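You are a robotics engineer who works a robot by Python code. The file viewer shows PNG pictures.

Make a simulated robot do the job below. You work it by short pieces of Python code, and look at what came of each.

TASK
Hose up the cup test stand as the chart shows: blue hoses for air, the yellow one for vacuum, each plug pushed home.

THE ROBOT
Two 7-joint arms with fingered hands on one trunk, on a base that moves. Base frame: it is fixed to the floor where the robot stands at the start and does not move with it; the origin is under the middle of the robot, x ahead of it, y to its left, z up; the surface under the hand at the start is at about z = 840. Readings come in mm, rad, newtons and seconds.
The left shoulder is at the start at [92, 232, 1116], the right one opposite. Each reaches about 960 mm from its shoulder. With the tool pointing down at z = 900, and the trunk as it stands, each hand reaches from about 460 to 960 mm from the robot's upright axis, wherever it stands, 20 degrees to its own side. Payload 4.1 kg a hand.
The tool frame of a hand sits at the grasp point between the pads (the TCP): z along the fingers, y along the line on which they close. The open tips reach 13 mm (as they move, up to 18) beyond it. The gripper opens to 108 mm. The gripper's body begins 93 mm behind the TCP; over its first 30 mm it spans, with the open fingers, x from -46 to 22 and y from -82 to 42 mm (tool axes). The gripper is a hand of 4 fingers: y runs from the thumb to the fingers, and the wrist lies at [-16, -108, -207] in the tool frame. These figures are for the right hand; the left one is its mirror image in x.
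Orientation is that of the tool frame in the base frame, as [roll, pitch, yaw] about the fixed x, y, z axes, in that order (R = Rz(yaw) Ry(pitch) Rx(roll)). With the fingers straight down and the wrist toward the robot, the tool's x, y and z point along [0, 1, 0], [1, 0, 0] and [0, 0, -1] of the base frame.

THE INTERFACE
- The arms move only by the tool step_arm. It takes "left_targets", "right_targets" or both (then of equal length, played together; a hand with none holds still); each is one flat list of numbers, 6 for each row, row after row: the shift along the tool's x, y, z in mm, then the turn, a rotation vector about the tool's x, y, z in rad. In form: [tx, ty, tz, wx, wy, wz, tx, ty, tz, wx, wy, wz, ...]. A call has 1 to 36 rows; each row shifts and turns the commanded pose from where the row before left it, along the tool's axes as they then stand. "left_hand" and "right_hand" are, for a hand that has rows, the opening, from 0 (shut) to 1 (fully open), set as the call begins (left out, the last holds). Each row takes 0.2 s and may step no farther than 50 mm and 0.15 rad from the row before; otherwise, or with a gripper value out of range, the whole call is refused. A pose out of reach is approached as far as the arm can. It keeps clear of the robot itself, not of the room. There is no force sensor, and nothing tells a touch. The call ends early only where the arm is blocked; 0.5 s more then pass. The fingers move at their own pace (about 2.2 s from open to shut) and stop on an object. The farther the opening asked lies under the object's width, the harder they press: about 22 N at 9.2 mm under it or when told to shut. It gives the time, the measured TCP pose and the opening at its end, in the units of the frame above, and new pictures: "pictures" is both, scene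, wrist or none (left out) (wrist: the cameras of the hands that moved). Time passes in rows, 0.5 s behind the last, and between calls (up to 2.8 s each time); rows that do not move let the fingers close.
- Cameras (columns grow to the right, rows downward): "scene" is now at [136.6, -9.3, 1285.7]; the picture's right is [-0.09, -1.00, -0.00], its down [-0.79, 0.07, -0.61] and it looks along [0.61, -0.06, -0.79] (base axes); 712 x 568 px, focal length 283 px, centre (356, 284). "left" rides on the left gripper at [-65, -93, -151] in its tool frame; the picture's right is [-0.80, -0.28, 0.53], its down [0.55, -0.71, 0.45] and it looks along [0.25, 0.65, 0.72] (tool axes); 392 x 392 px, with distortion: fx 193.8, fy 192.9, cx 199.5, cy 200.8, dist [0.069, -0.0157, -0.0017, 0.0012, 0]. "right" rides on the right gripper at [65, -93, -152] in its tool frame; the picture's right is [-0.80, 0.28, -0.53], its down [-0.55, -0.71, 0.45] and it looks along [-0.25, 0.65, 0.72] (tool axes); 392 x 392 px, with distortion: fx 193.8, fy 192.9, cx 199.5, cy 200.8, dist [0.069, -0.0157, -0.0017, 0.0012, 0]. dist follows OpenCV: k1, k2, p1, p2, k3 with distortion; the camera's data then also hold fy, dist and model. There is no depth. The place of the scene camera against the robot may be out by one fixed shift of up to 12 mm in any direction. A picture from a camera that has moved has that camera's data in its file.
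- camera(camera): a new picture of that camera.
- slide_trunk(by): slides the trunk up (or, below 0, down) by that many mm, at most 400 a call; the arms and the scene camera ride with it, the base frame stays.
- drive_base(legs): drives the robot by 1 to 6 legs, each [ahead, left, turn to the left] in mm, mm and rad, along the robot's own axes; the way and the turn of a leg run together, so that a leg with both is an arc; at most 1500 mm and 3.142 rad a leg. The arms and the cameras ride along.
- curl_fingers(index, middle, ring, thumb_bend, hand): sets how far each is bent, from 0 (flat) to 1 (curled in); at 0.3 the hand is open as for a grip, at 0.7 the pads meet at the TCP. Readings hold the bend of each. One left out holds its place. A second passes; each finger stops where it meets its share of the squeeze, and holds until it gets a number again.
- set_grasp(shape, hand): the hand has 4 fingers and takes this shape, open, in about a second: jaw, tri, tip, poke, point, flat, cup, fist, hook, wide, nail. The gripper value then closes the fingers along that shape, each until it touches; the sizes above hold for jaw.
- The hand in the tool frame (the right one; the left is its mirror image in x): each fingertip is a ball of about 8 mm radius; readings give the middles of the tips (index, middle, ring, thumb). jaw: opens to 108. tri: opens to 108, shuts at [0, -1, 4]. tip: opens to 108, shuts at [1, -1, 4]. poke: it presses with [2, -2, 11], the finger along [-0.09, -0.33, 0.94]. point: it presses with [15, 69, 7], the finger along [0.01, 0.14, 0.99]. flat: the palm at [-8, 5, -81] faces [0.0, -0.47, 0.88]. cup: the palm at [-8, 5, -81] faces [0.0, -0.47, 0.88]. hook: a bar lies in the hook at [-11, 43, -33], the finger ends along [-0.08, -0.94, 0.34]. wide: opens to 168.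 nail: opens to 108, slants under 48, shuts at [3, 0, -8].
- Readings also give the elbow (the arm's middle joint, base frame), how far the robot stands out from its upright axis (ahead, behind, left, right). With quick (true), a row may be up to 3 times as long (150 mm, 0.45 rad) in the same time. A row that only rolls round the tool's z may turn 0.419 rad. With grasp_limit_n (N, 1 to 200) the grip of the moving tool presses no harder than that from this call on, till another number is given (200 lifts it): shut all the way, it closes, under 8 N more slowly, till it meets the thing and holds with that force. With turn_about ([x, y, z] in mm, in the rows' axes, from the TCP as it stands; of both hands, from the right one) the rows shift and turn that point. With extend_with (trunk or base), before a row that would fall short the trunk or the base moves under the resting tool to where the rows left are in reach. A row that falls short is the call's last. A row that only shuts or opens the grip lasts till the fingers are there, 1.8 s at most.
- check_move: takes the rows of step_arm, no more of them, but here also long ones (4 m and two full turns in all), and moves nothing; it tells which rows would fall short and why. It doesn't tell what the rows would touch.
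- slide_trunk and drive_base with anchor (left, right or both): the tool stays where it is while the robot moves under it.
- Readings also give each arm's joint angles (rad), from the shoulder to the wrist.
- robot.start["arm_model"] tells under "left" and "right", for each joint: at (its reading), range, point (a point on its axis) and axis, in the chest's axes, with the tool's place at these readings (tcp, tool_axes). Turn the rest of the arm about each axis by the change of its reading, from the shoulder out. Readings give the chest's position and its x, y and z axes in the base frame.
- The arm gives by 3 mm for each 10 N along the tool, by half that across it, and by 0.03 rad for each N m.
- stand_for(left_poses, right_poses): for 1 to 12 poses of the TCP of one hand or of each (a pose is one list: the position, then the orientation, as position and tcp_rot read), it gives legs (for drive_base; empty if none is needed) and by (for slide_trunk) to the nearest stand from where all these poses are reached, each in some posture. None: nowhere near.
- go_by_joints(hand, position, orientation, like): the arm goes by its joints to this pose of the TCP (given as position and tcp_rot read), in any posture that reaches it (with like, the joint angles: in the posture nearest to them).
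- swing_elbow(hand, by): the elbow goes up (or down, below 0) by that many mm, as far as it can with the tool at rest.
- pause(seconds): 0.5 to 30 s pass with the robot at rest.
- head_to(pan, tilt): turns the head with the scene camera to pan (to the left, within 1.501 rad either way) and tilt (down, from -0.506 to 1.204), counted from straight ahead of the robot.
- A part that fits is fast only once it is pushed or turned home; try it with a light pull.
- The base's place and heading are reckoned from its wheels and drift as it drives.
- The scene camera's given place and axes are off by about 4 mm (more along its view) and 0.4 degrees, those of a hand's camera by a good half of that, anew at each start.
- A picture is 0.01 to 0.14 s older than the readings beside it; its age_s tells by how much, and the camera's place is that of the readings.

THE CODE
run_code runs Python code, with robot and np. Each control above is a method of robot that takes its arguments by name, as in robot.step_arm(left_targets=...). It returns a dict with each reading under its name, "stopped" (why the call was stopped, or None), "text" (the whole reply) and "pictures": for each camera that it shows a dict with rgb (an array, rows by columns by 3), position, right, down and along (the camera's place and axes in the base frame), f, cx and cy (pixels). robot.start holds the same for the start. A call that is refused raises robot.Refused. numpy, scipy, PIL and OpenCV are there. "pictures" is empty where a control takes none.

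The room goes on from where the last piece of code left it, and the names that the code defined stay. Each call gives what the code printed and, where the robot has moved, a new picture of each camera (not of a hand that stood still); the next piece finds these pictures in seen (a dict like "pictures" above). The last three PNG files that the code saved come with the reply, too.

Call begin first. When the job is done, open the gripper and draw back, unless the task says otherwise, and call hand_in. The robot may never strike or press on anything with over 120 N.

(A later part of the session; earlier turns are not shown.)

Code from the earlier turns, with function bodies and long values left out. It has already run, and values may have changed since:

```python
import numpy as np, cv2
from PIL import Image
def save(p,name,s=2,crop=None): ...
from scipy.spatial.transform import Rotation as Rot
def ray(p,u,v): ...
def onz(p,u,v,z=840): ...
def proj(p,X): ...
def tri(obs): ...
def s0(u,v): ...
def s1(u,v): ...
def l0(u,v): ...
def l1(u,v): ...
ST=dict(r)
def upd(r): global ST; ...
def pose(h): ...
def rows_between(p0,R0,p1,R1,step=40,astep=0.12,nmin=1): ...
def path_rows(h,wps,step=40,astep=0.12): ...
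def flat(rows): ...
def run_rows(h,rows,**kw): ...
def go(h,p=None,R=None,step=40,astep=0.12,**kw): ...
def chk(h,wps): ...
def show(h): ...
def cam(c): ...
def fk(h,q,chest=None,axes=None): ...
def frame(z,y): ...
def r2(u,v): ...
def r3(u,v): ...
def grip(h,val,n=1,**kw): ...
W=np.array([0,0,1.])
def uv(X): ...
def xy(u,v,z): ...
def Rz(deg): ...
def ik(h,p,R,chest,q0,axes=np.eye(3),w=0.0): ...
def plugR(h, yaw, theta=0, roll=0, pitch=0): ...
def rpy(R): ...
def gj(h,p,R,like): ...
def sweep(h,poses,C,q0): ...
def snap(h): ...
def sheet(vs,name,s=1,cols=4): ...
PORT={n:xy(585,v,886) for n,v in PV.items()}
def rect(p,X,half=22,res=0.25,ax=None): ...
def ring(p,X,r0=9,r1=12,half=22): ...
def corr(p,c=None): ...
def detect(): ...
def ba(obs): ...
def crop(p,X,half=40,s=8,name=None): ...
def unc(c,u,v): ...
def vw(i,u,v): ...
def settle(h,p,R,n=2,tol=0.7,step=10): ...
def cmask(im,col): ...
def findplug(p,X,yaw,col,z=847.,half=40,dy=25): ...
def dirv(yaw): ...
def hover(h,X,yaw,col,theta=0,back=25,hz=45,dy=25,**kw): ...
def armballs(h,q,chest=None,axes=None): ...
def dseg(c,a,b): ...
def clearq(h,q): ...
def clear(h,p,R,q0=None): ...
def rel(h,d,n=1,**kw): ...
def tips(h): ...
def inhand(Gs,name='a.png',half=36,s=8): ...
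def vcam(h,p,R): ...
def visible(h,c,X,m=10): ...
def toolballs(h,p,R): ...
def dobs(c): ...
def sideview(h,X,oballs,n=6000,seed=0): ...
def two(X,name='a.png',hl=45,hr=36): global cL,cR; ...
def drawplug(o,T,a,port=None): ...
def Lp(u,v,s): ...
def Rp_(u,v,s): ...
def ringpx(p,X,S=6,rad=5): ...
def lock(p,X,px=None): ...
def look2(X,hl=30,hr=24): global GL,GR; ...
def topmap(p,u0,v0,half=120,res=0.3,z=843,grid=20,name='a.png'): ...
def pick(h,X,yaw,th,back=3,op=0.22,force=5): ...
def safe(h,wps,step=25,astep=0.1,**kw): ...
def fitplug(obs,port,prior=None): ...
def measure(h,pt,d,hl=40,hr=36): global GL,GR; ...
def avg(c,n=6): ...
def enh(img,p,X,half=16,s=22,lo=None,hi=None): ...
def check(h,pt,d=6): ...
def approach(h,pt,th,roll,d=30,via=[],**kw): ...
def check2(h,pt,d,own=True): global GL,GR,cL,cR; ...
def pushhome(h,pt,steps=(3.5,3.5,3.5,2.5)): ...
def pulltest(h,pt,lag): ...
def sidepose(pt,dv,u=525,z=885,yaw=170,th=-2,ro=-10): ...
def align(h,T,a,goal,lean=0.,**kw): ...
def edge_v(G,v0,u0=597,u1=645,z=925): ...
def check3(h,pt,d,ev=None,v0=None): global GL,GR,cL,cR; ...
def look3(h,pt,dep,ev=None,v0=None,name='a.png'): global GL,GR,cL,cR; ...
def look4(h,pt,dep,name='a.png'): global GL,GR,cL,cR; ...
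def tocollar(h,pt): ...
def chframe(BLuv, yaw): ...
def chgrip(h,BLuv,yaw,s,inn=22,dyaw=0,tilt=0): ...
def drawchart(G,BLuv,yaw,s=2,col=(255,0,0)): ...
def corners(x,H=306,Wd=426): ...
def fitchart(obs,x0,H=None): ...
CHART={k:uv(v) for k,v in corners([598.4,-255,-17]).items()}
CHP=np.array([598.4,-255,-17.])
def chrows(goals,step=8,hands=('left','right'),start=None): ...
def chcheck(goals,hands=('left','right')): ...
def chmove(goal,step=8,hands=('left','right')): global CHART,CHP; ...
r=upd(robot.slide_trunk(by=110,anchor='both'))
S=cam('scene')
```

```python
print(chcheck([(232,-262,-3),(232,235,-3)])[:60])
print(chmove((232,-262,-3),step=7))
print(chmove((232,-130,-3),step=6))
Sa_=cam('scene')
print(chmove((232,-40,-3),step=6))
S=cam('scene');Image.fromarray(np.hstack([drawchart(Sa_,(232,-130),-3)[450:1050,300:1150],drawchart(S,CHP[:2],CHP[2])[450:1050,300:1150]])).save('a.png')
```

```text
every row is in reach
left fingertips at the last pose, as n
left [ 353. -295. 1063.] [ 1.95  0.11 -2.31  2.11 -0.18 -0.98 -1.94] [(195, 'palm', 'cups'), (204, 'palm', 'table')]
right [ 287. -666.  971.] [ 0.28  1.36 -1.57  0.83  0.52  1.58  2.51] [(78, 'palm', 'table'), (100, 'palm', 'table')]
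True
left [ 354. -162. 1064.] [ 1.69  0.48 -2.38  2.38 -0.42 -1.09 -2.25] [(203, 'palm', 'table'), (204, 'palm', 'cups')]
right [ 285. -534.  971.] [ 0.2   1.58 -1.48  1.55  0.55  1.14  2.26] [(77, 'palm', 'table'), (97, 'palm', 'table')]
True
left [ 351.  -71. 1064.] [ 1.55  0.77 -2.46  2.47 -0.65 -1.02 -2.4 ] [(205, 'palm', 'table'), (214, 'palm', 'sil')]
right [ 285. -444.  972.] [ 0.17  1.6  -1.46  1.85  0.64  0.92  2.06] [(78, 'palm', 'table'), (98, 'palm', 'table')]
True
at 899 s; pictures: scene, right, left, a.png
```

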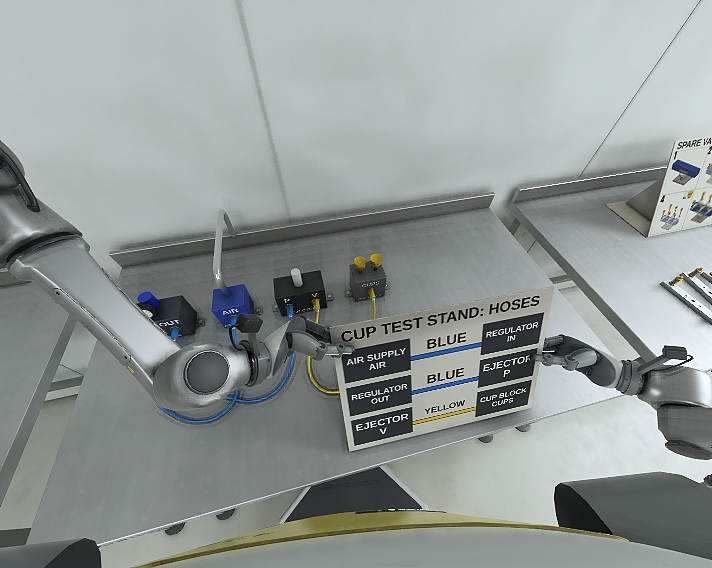

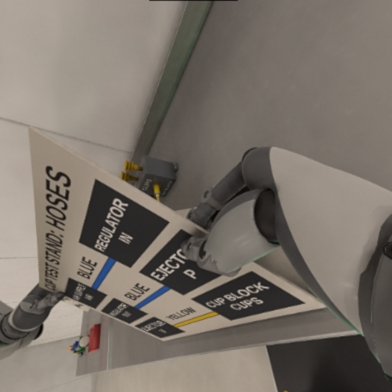

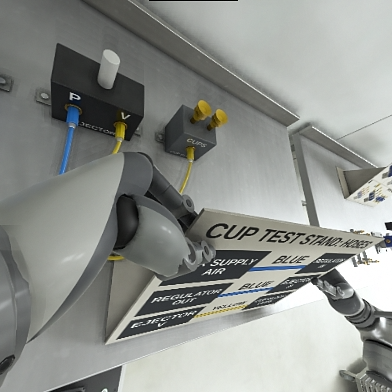

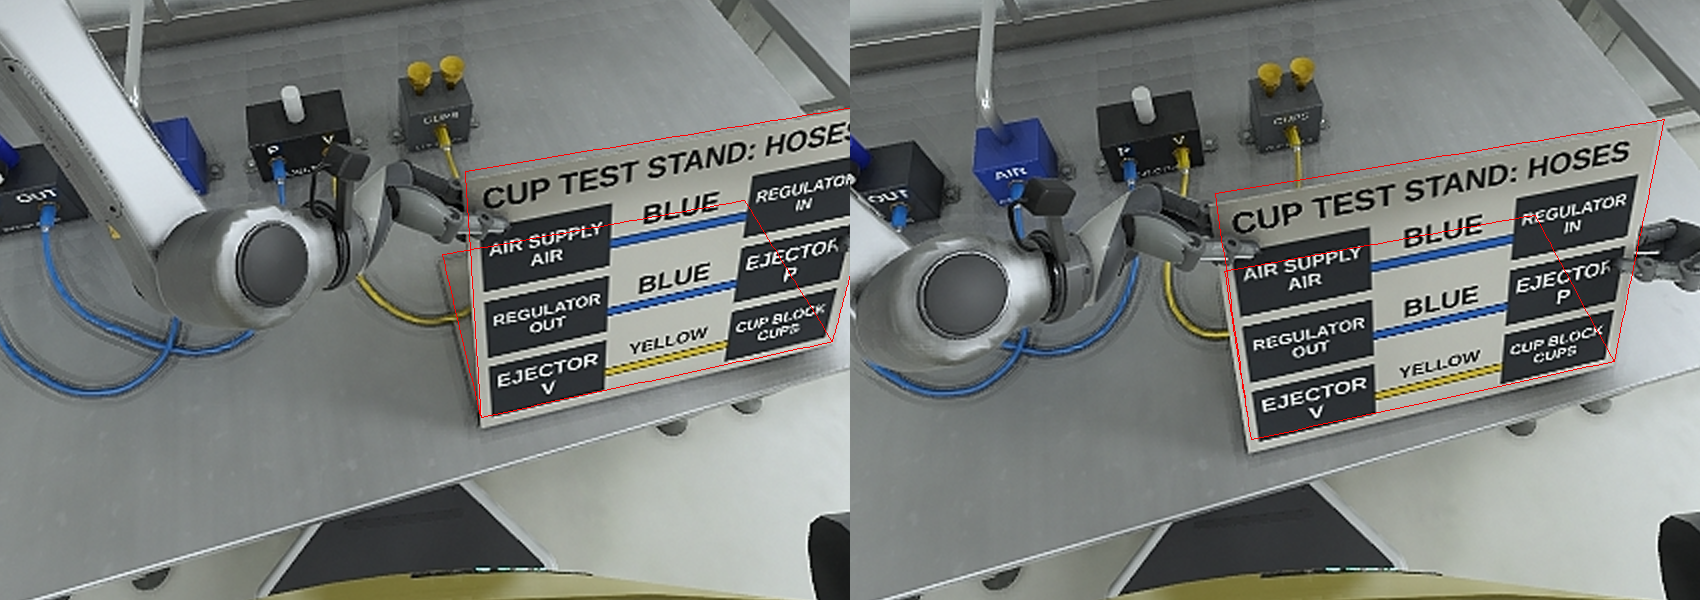

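```python
print(chcheck([(238,90,-3),(240,235,-3)])[:60])
print(chmove((238,80,-3),step=6))
Sa_=cam('scene');La_=cam('left')
print(chmove((240,160,-3),step=6))
S=cam('scene');Image.fromarray(np.hstack([drawchart(Sa_,(238,80),-3)[450:1050,150:1000],drawchart(S,CHP[:2],CHP[2])[450:1050,150:1000]])).save('a.png')
sheet([cv2.resize(x['rgb'],None,fx=2,fy=2,interpolation=cv2.INTER_CUBIC) for x in(La_,cam('left'))],'b.png',1,2)
```

```text
every row is in reach
left fingertips at the last pose, as n
left [ 360.   48. 1063.] [ 1.33  1.31 -2.38  2.44 -0.98 -0.58 -2.47] [(204, 'palm', 'table'), (211, 'palm', 'pipe1')]
right [ 291. -322.  972.] [ 0.1   1.52 -1.34  2.17  0.87  0.59  1.73] [(77, 'palm', 'table'), (97, 'palm', 'table')]
True
left [ 361.  130. 1064.] [ 1.16  1.64 -2.07  2.34 -1.62 -0.21 -1.86] [(204, 'palm', 'table'), (206, 'palm', 'pipe1')]
right [ 293. -242.  971.] [-0.04  1.38 -1.12  2.34  1.23  0.32  1.33] [(76, 'palm', 'table'), (96, 'palm', 'table')]
True
at 907 s; pictures: scene, right, left, a.png, b.png
```

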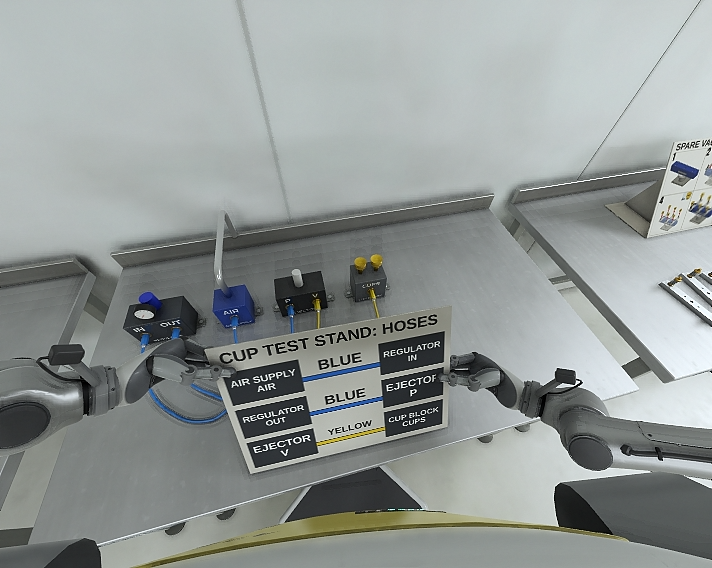

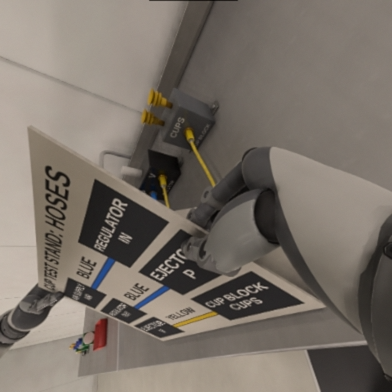

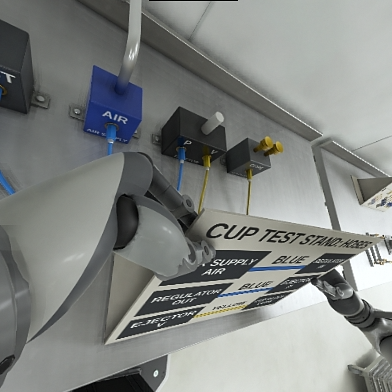

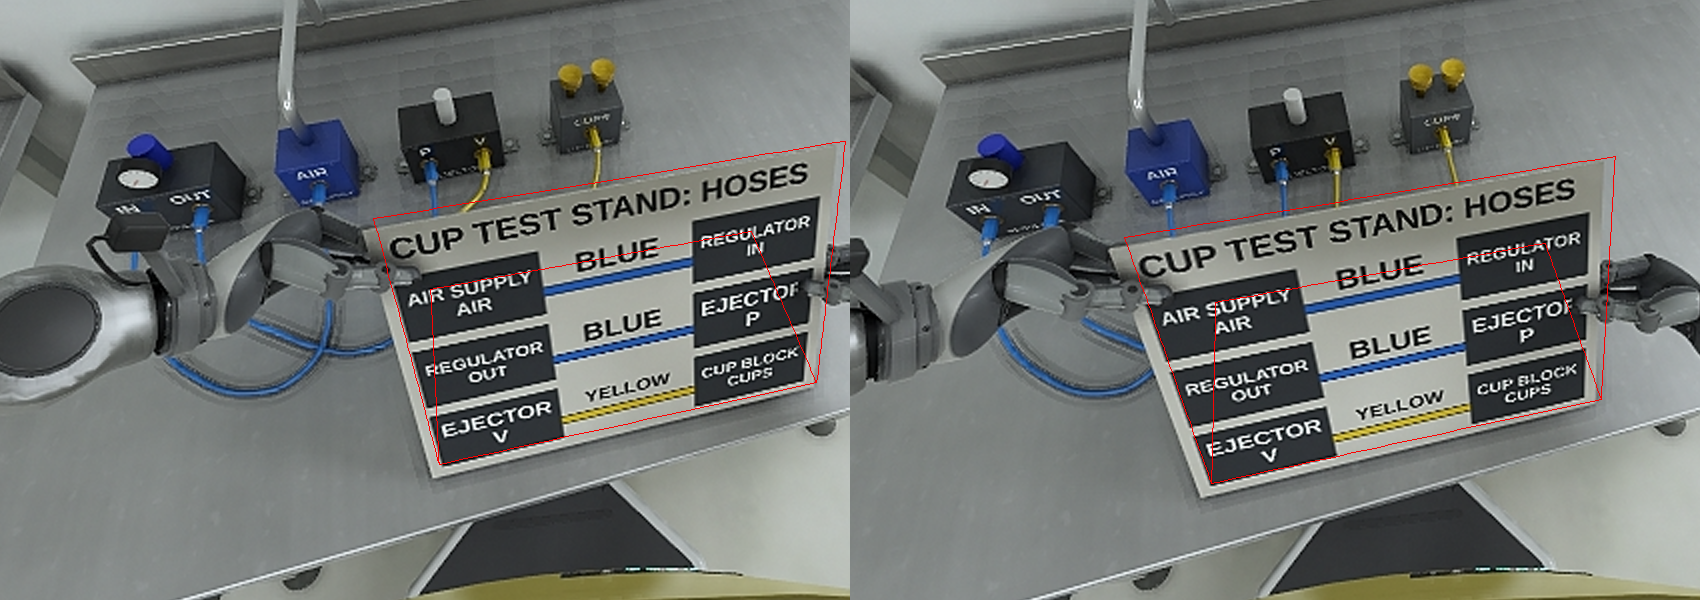

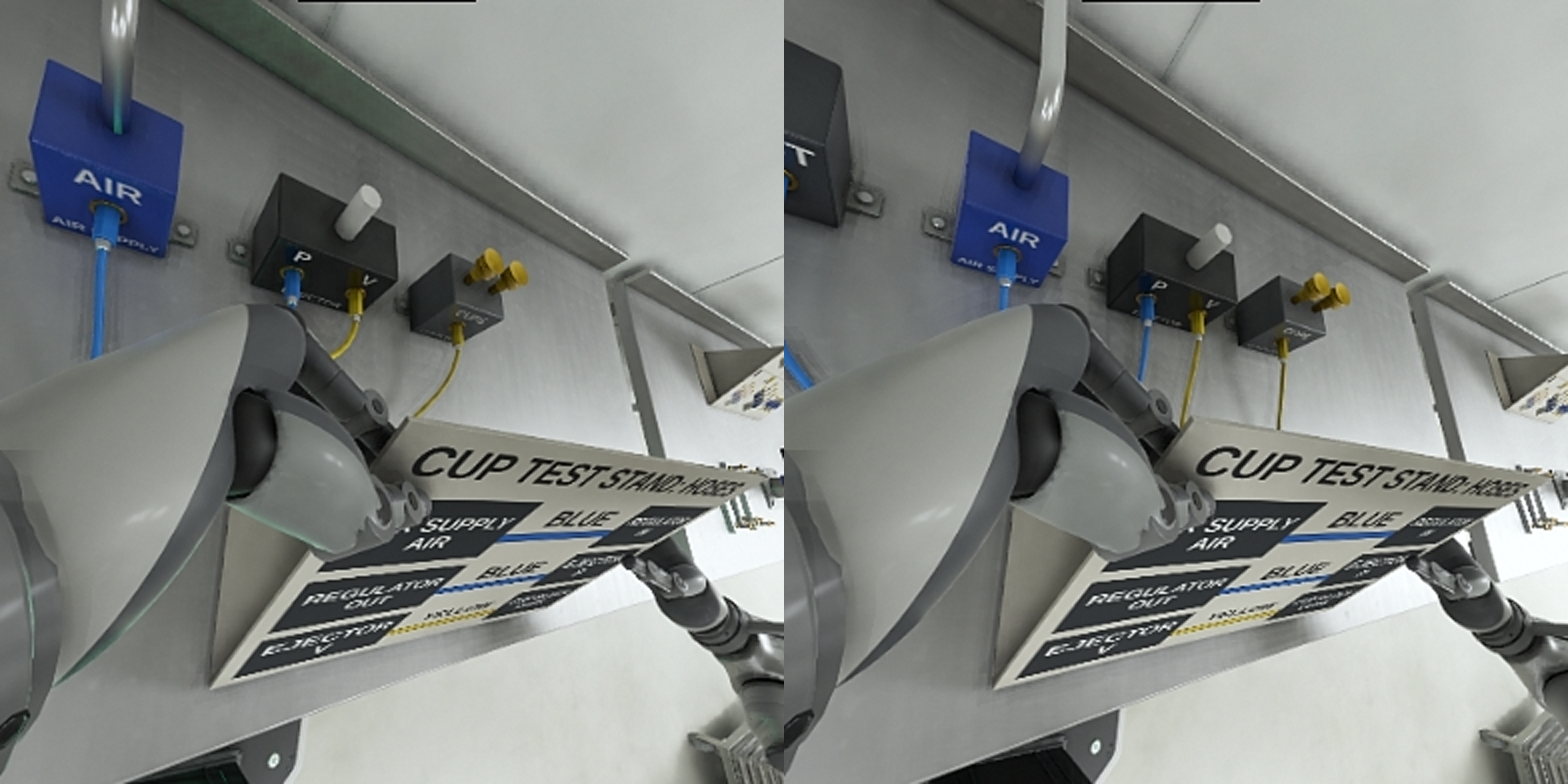

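```python
CW=423.
S00=robot.start['pictures']['scene']
x0=fitchart([(S00,'TL',(122,341),2,1),(S00,'TR',(843,280),2,1),(S00,'BR',(843,680),2,1),(S00,'BL',(311,764),2,1)],[352,236,-4])
x1=fitchart([(S,'TL',(205,349),1,1),(S,'TR',(452,305),1,1),(S,'BR',(448,427),1,1),(S,'BL',(250,474),1,1)],[240,160,-3])
print({k:uv(v).round() for k,v in corners(x0,x0[3],x0[4]).items()});print({k:uv(v).round() for k,v in corners(x1,x1[3],x1[4]).items()})
# reference: table corners and IN port in both pictures
print(uv(onz(S00,128/2-.25,544/2-.25,884.8)),uv(PORT['IN']))
print(S00['position'],S['position'],S00['along'],S['along'])
save(S,'a.png',2)
```

```text
[354.  237.9  -4.3 306.9 427.4] [-1.3  0.2  0.9  0.5 -1.2  0.   1.8 -0.9]
[229.6 168.6  -2.2 307.8 425.3] [-0.9  0.4  0.6 -0.  -0.7  0.2  1.1 -0.7]
{'BL': array([354., 238., 843.]), 'BR': array([ 322., -188.,  843.]), 'TL': array([ 503.,  227., 1111.]), 'TR': array([ 471., -200., 1111.])}
{'BL': array([230., 169., 843.]), 'BR': array([ 213., -256.,  843.]), 'TL': array([ 380.,  163., 1112.]), 'TR': array([ 363., -262., 1112.])}
[591.745 417.33  884.8  ] [584.5 401.7 884.8]
[ 136.6   -9.3 1285.7] [ 135.3   -7.6 1534.7] [ 0.608 -0.055 -0.792] [ 0.609 -0.057 -0.791]
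at 907 s; pictures: a.png
```

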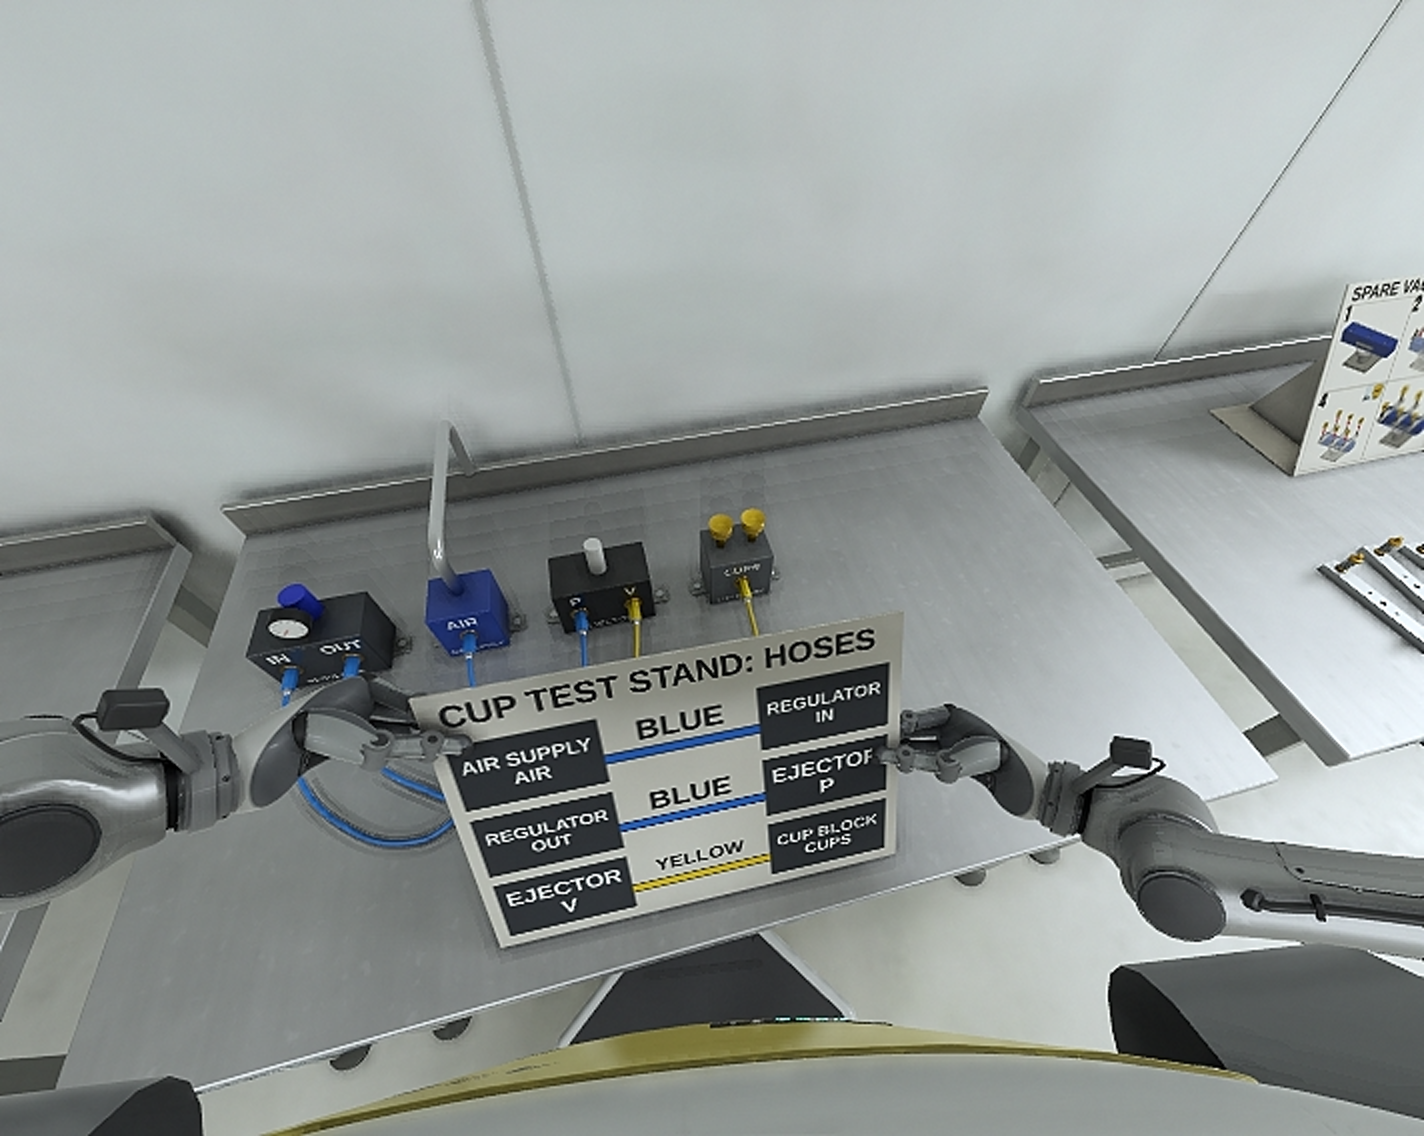

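```python
CHP=np.array([229.6,168.6,-2.2])
print(chcheck([(240,232,-4.3),(328,232,-4.3)])[:60])
print(chmove((240,232,-4.3),step=6));A_=[cam('left'),cam('right')]
print(chmove((285,232,-4.3),step=5));A_+=[cam('left'),cam('right')]
sheet([cv2.resize(x['rgb'],None,fx=2,fy=2,interpolation=cv2.INTER_CUBIC) for x in A_],'b.png',1,2)
```

```text
every row is in reach
left fingertips at the last pose, as n
left [ 369.  189. 1065.] [ 1.68  1.71 -2.51  2.28 -2.43 -0.26 -0.98] [(185, 'palm', 'gauge'), (204, 'palm', 'table')]
right [ 288. -181.  970.] [ 0.03  1.29 -1.11  2.44  1.96  0.3   0.63] [(76, 'palm', 'table'), (96, 'palm', 'table')]
True
left [ 414.  187. 1065.] [ 1.73  1.62 -2.5   2.18 -2.42 -0.3  -0.89] [(149, 'palm', 'gauge'), (172, 'palm', 'pipe1')]
right [ 332. -181.  971.] [ 0.18  1.26 -1.14  2.38  2.1   0.28  0.6 ] [(76, 'palm', 'table'), (96, 'palm', 'table')]
True
at 912 s; pictures: scene, right, left, b.png
```

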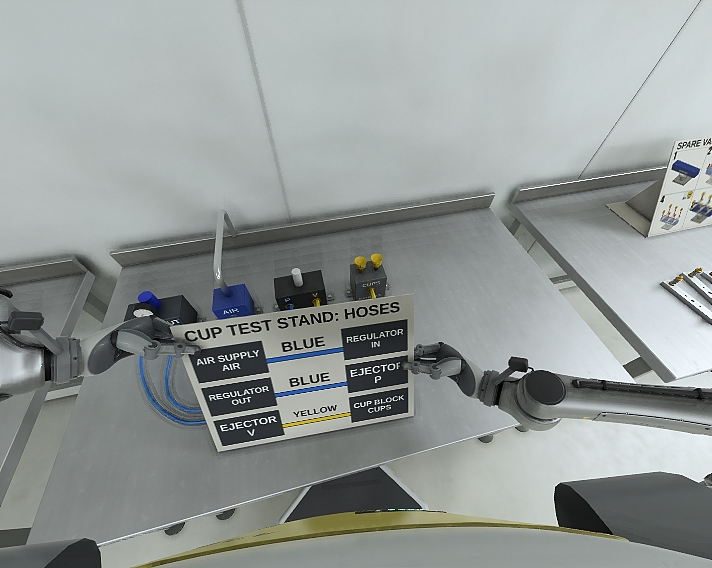

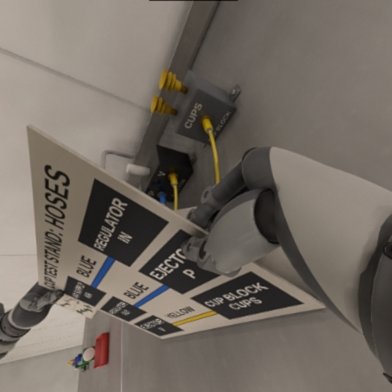

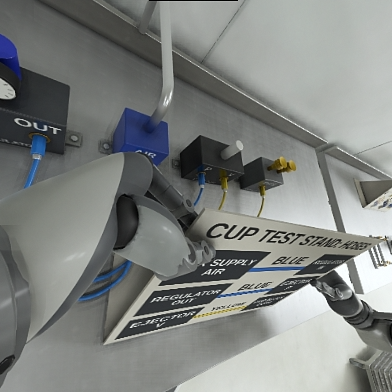

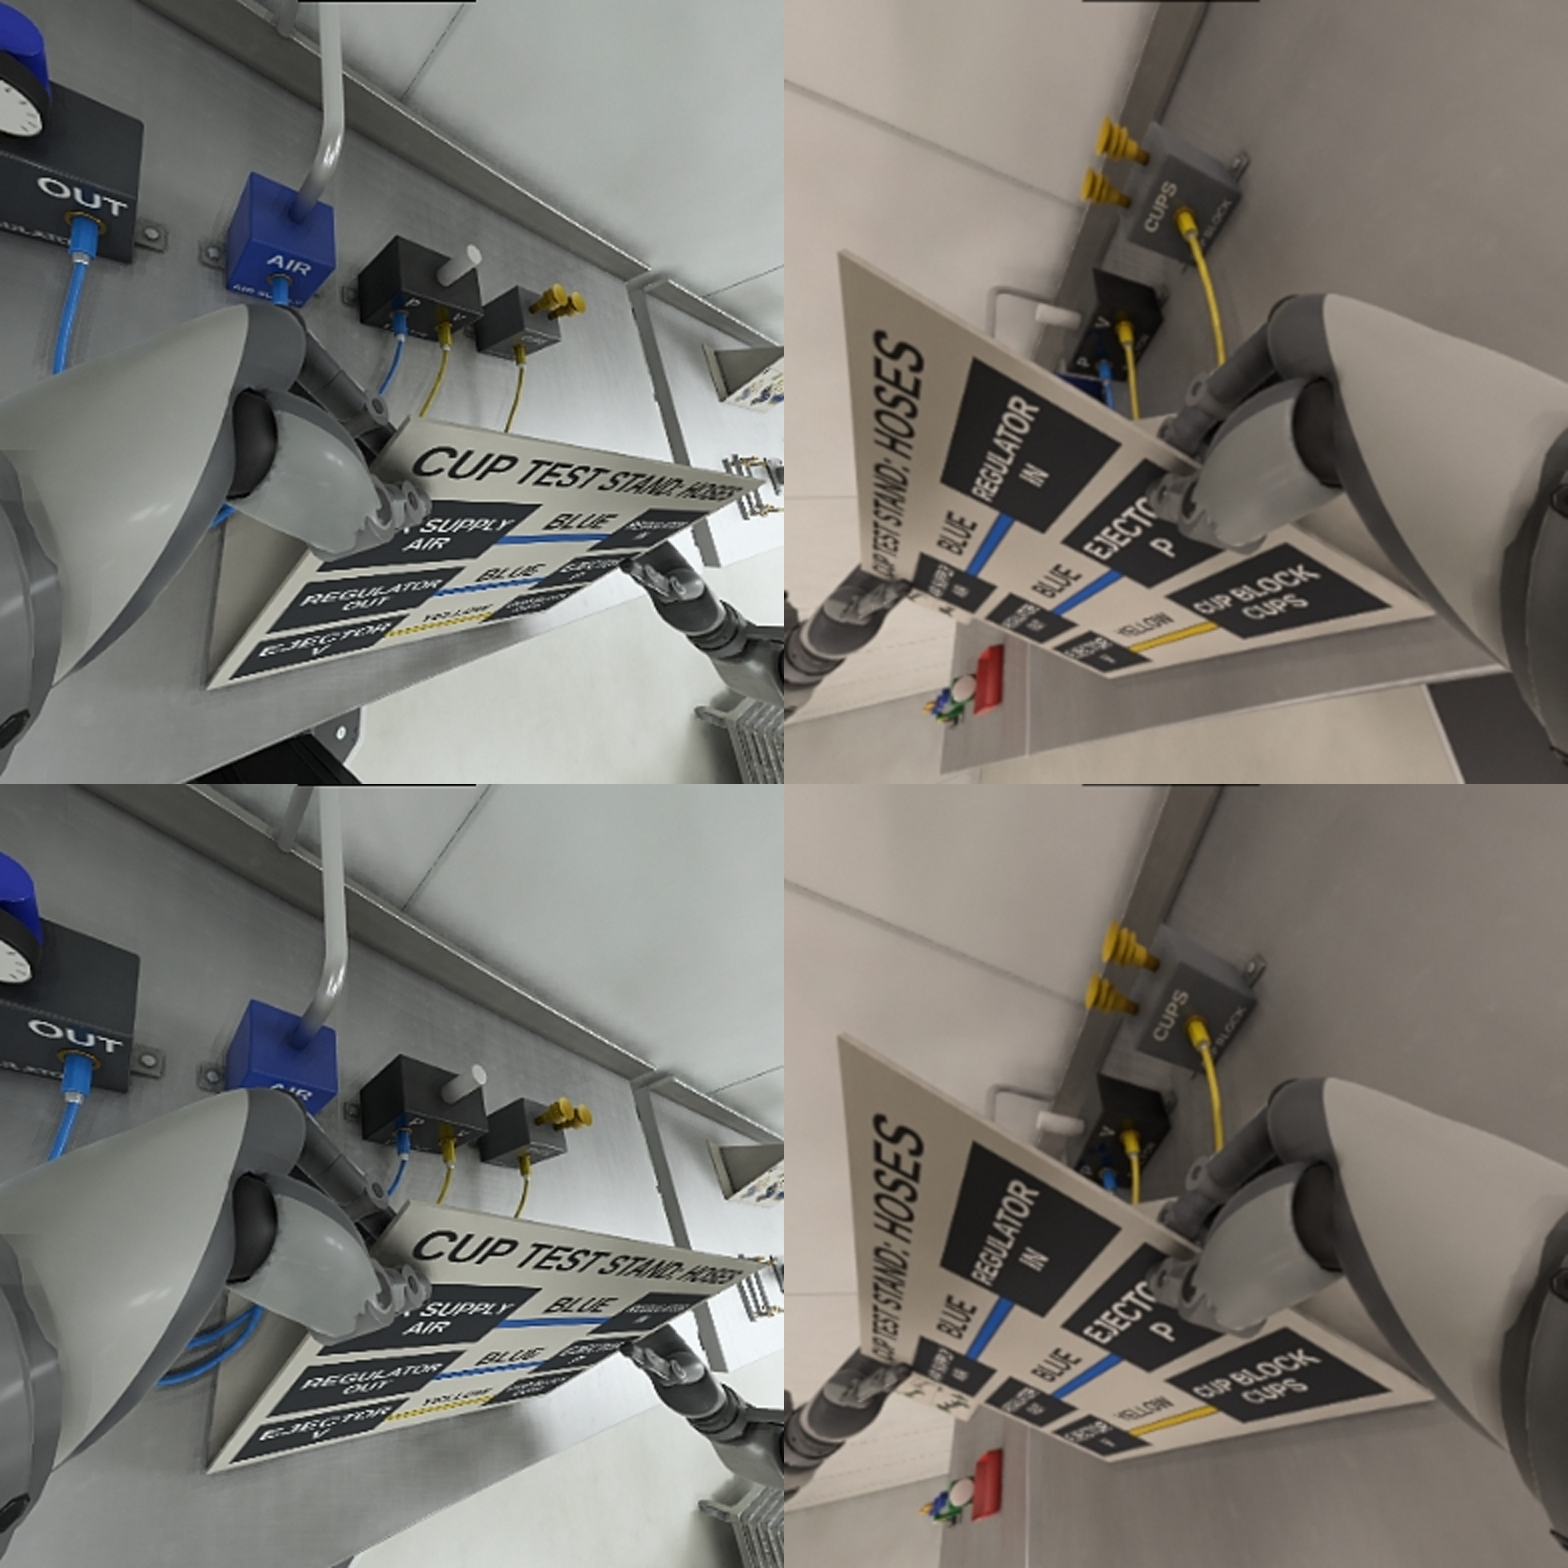

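```python
print(chmove((330,232,-4.3),step=4));A_=[cam('left'),cam('right')]
sheet([cv2.resize(x['rgb'],None,fx=2,fy=2,interpolation=cv2.INTER_CUBIC) for x in A_],'b.png',1,2)
S=cam('scene');im=drawchart(S,(354,238),-4.3,s=3);Image.fromarray(im[700:1500,300:1500]).save('a.png')
```

```text
left [ 459.  188. 1064.] [ 1.75  1.53 -2.49  2.08 -2.42 -0.35 -0.8 ] [(115, 'palm', 'gauge'), (136, 'palm', 'pipe2')]
right [ 378. -181.  971.] [ 0.31  1.23 -1.17  2.31  2.2   0.26  0.59] [(76, 'palm', 'table'), (96, 'palm', 'table')]
True
at 915 s; pictures: scene, right, left, b.png, a.png
```

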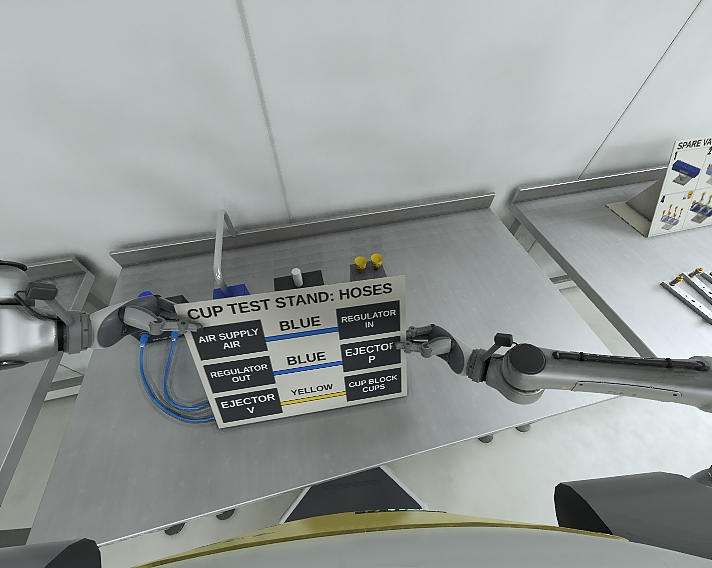

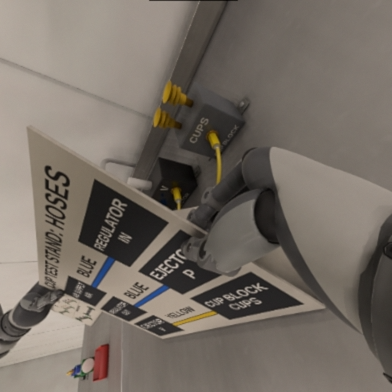

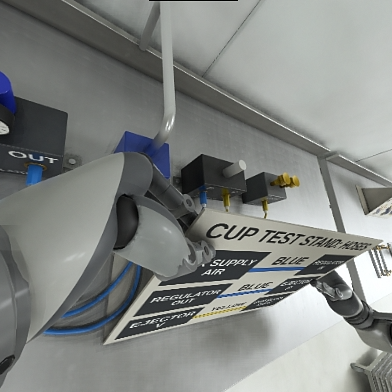

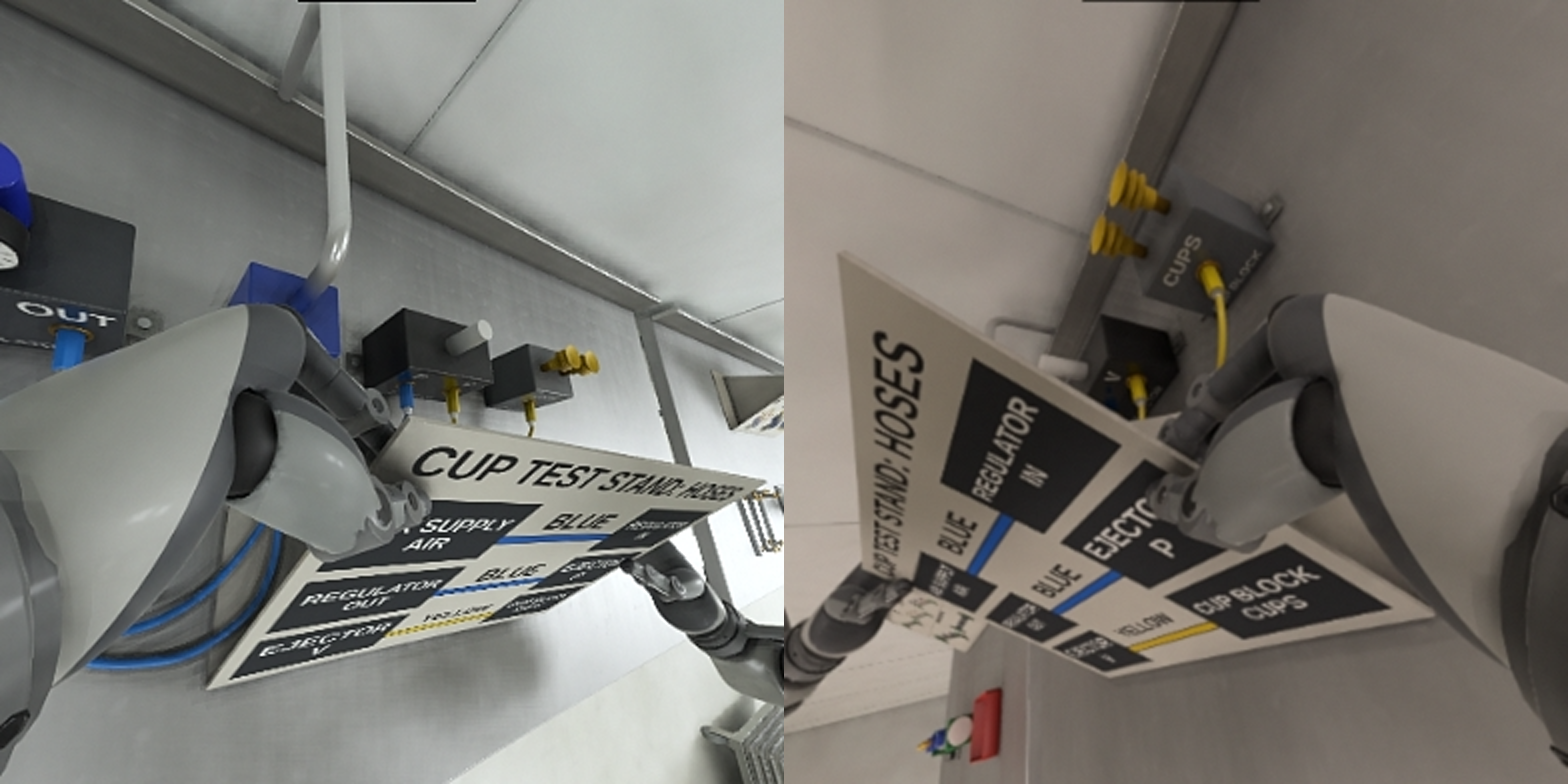

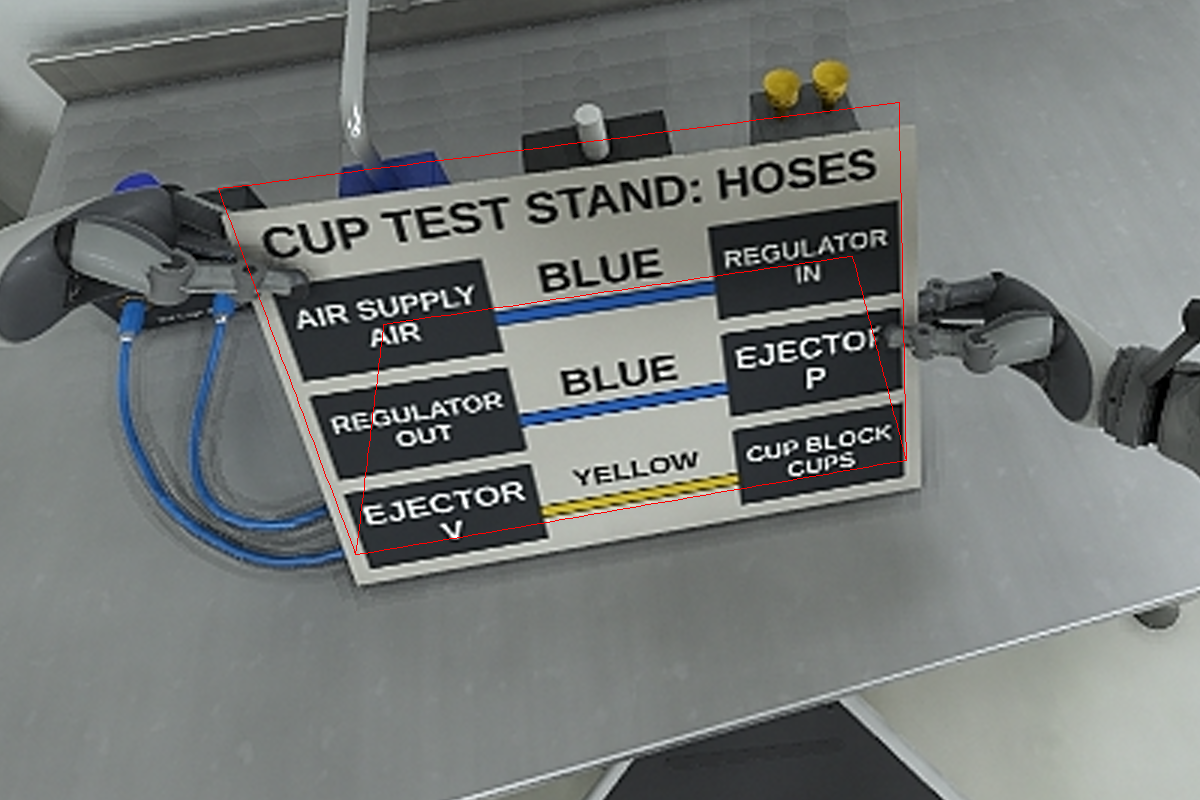

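```python
r=upd(robot.step_arm(left_targets=[0.]*6*6,right_targets=[0.]*6*6,left_hand=0.6,right_hand=0.6))
r=upd(robot.step_arm(left_targets=[0,0,-15.,0,0,0]*6,right_targets=[0,0,-15.,0,0,0]*6));print(r['stopped'])
show('left');show('right');print(clearq('left',ST['left_joint angles']),clearq('right',ST['right_joint angles']))
S=cam('scene');im=drawchart(S,(354,238),-4.3,s=3);Image.fromarray(im[700:1500,300:1500]).save('a.png')
```

```text
None
left p [ 438.4  317.9 1087.7] rpy [-2.209  0.915  2.447] gap 64.5 q [1.922, 1.649, -2.583, 2.021, -2.848, -0.45, -0.374] elb [193.8, 578.7, 1485.7] chest [2.8, 0.7, 1337.9]
right p [ 397.9 -201.2  970.2] rpy [-1.572 -1.063 -0.04 ] gap 64.0 q [-0.237, 1.115, -0.482, 2.244, 1.878, -0.204, 0.822] elb [29.9, -576.6, 1161.2] chest [2.8, 0.7, 1337.9]
[(83, 'palm', 'chart'), (104, 'palm', 'chart'), (105, 'palm', 'gauge')] [(75, 'palm', 'table'), (95, 'palm', 'table'), (106, 'flange', 'table')]
at 921 s; pictures: scene, right, left, a.png
```

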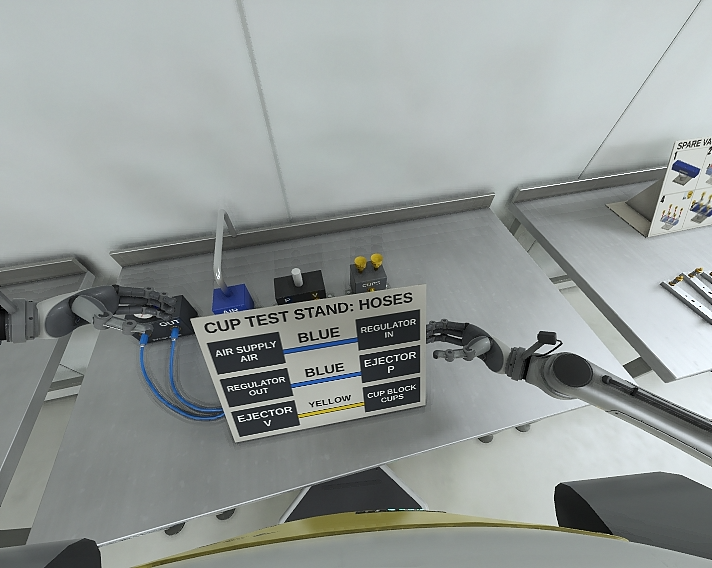

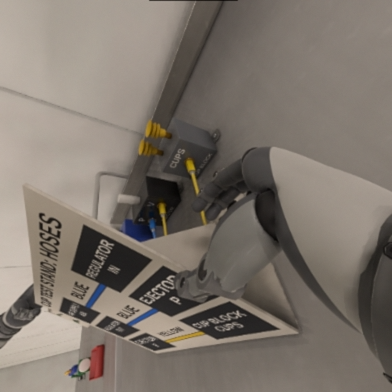

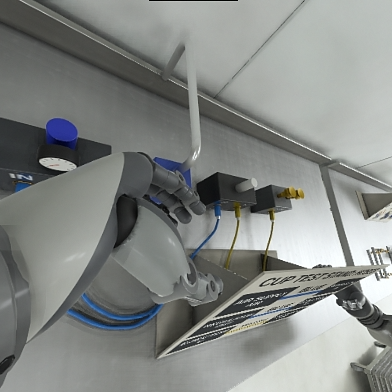

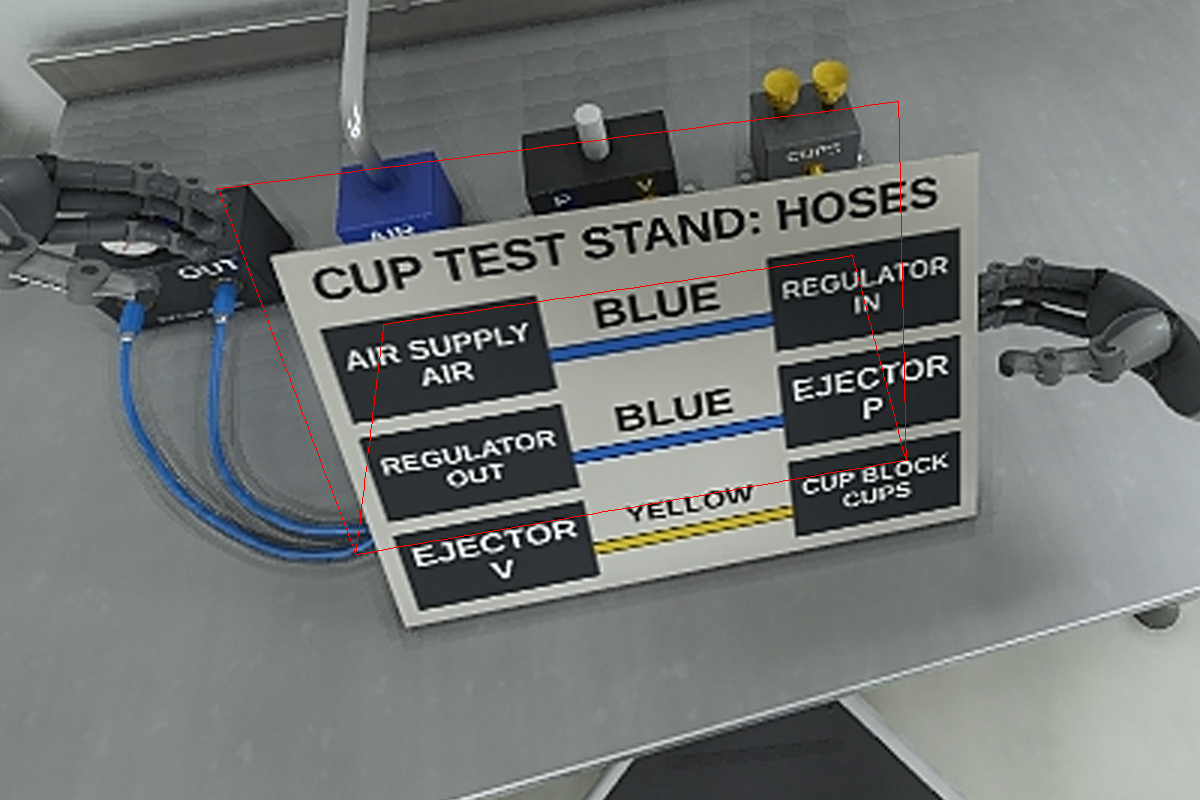

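```python
def scfit(S,pts,x0):
    return fitchart([(S,k,((px[0]+300),(px[1]+700)),3,1) for k,px in zip(('TL','TR','BR','BL'),pts)],x0)
xa=scfit(S,[(270,257),(979,152),(977,515),(404,627)],[300,200,-4])
upd(robot.pause(seconds=5));S2_=cam('scene')
a_=cv2.cvtColor(S['rgb'][280:450,185:435],cv2.COLOR_RGB2GRAY).astype(np.float32);b_=cv2.cvtColor(S2_['rgb'][280:450,185:435],cv2.COLOR_RGB2GRAY).astype(np.float32)
print(cv2.phaseCorrelate(a_,b_))
save(cam('left'),'a.png',4,crop=(60,140,392,392)) if False else None
Image.fromarray(cv2.resize(cam('left')['rgb'][150:392,40:392],None,fx=4,fy=4,interpolation=cv2.INTER_CUBIC)).save('a.png')
```

```text
[295.4 200.6  -3.5 305.9 426.4] [-0.5  0.1  0.4  0.1 -0.5 -0.1  0.6 -0.2]
((0.01195632731891294, -0.012772100848124524), 0.9968808507813348)
at 926 s; pictures: scene, a.png
```

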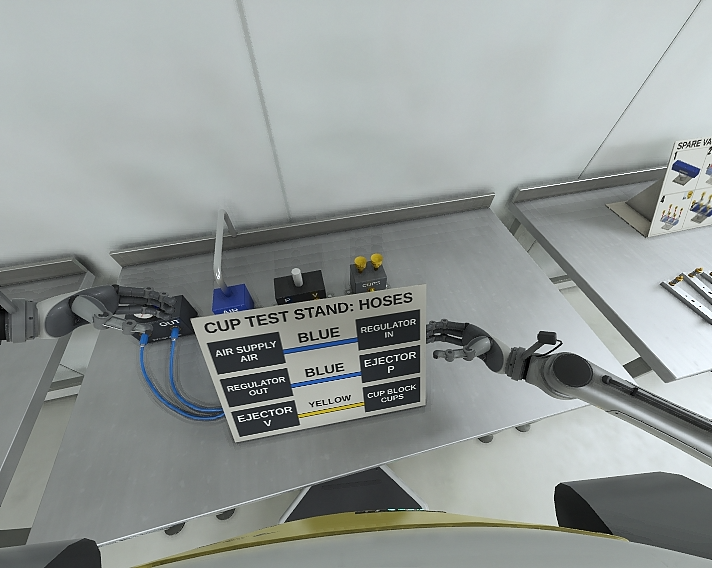

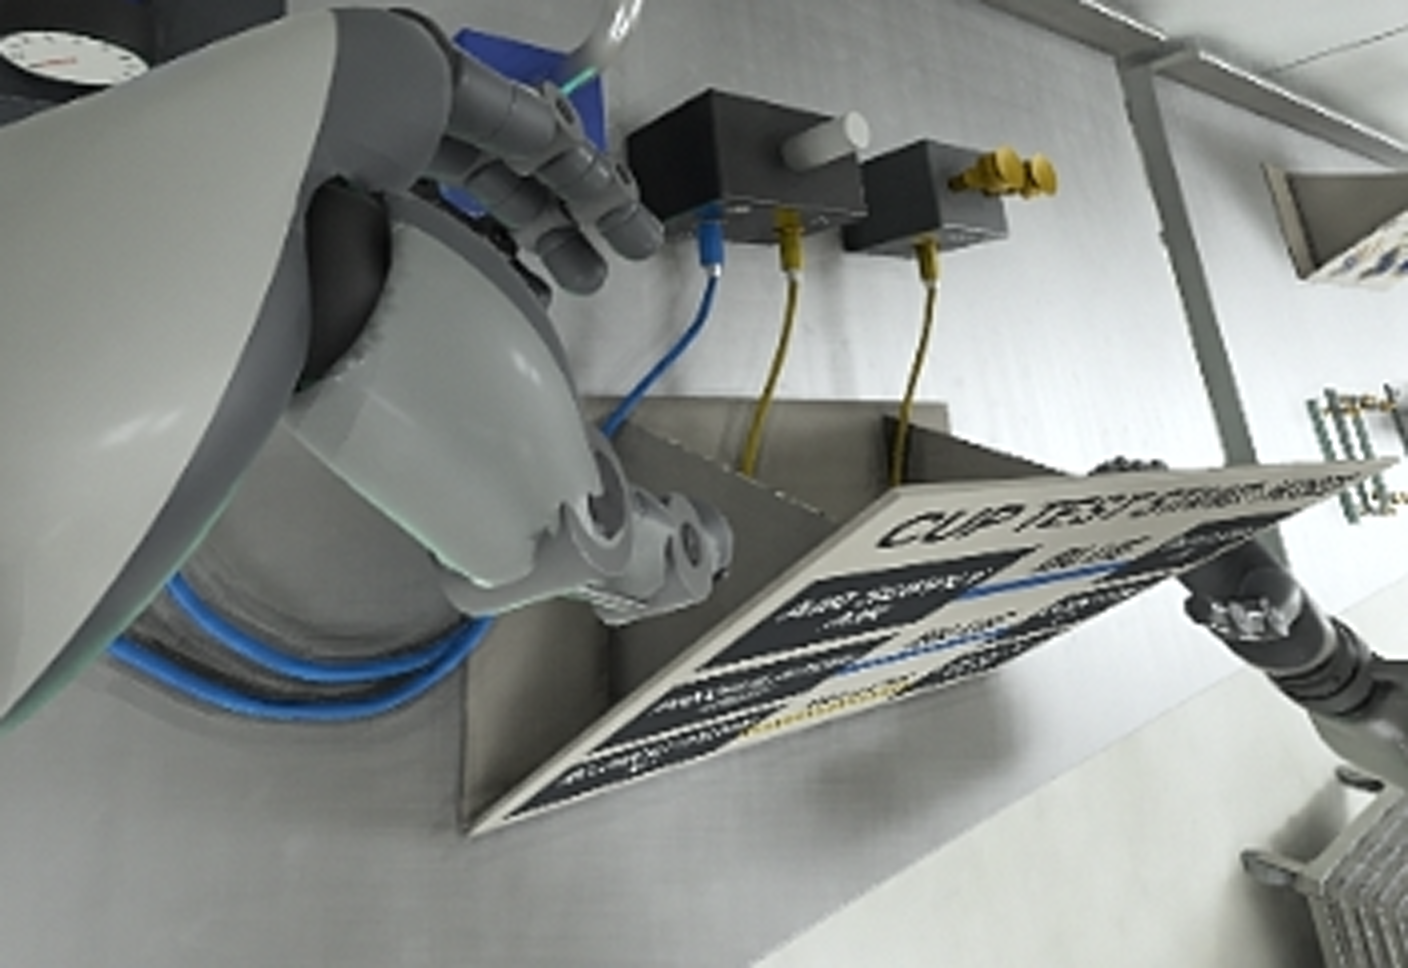

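```python
GLc=corr(snap('left'));GRc=corr(snap('right'))
obs=[(GLc,'TL',(897+160,487+600),4,1),(GLc,'TR',(1397+160,458+600),4,1),(GLc,'BL',(470+160,834+600),4,1),(GRc,'TR',(24,184),1,1),(GRc,'BR',(300,333),1,1),(GRc,'BL',(155,353),1,1)]
xh=fitchart(obs,[300,200,-4])
Pn=(xh[:2],xh[2])
sheet([drawchart(GLc,*Pn,s=2),drawchart(GRc,*Pn,s=2)],'a.png',1,2)
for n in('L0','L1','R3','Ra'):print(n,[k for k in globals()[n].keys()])
ims=[]
for n,hh in(('L0','left'),('R3','right'),('Ra','right'),('L1','left')):
    g_=corr(dict(globals()[n],hand=hh));ims.append(drawchart(g_,(352,236.6),-4.1,s=2))
sheet(ims,'b.png',1,2)
```

```text
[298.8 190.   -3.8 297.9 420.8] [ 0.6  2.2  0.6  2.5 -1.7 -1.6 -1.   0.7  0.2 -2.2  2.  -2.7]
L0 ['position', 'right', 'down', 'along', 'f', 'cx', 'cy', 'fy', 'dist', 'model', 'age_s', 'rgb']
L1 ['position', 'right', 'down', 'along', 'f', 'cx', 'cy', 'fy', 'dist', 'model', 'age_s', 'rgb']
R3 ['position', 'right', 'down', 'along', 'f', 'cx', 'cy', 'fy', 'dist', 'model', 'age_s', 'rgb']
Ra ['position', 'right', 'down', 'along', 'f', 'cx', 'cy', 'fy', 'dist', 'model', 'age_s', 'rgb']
at 926 s; pictures: a.png, b.png
```

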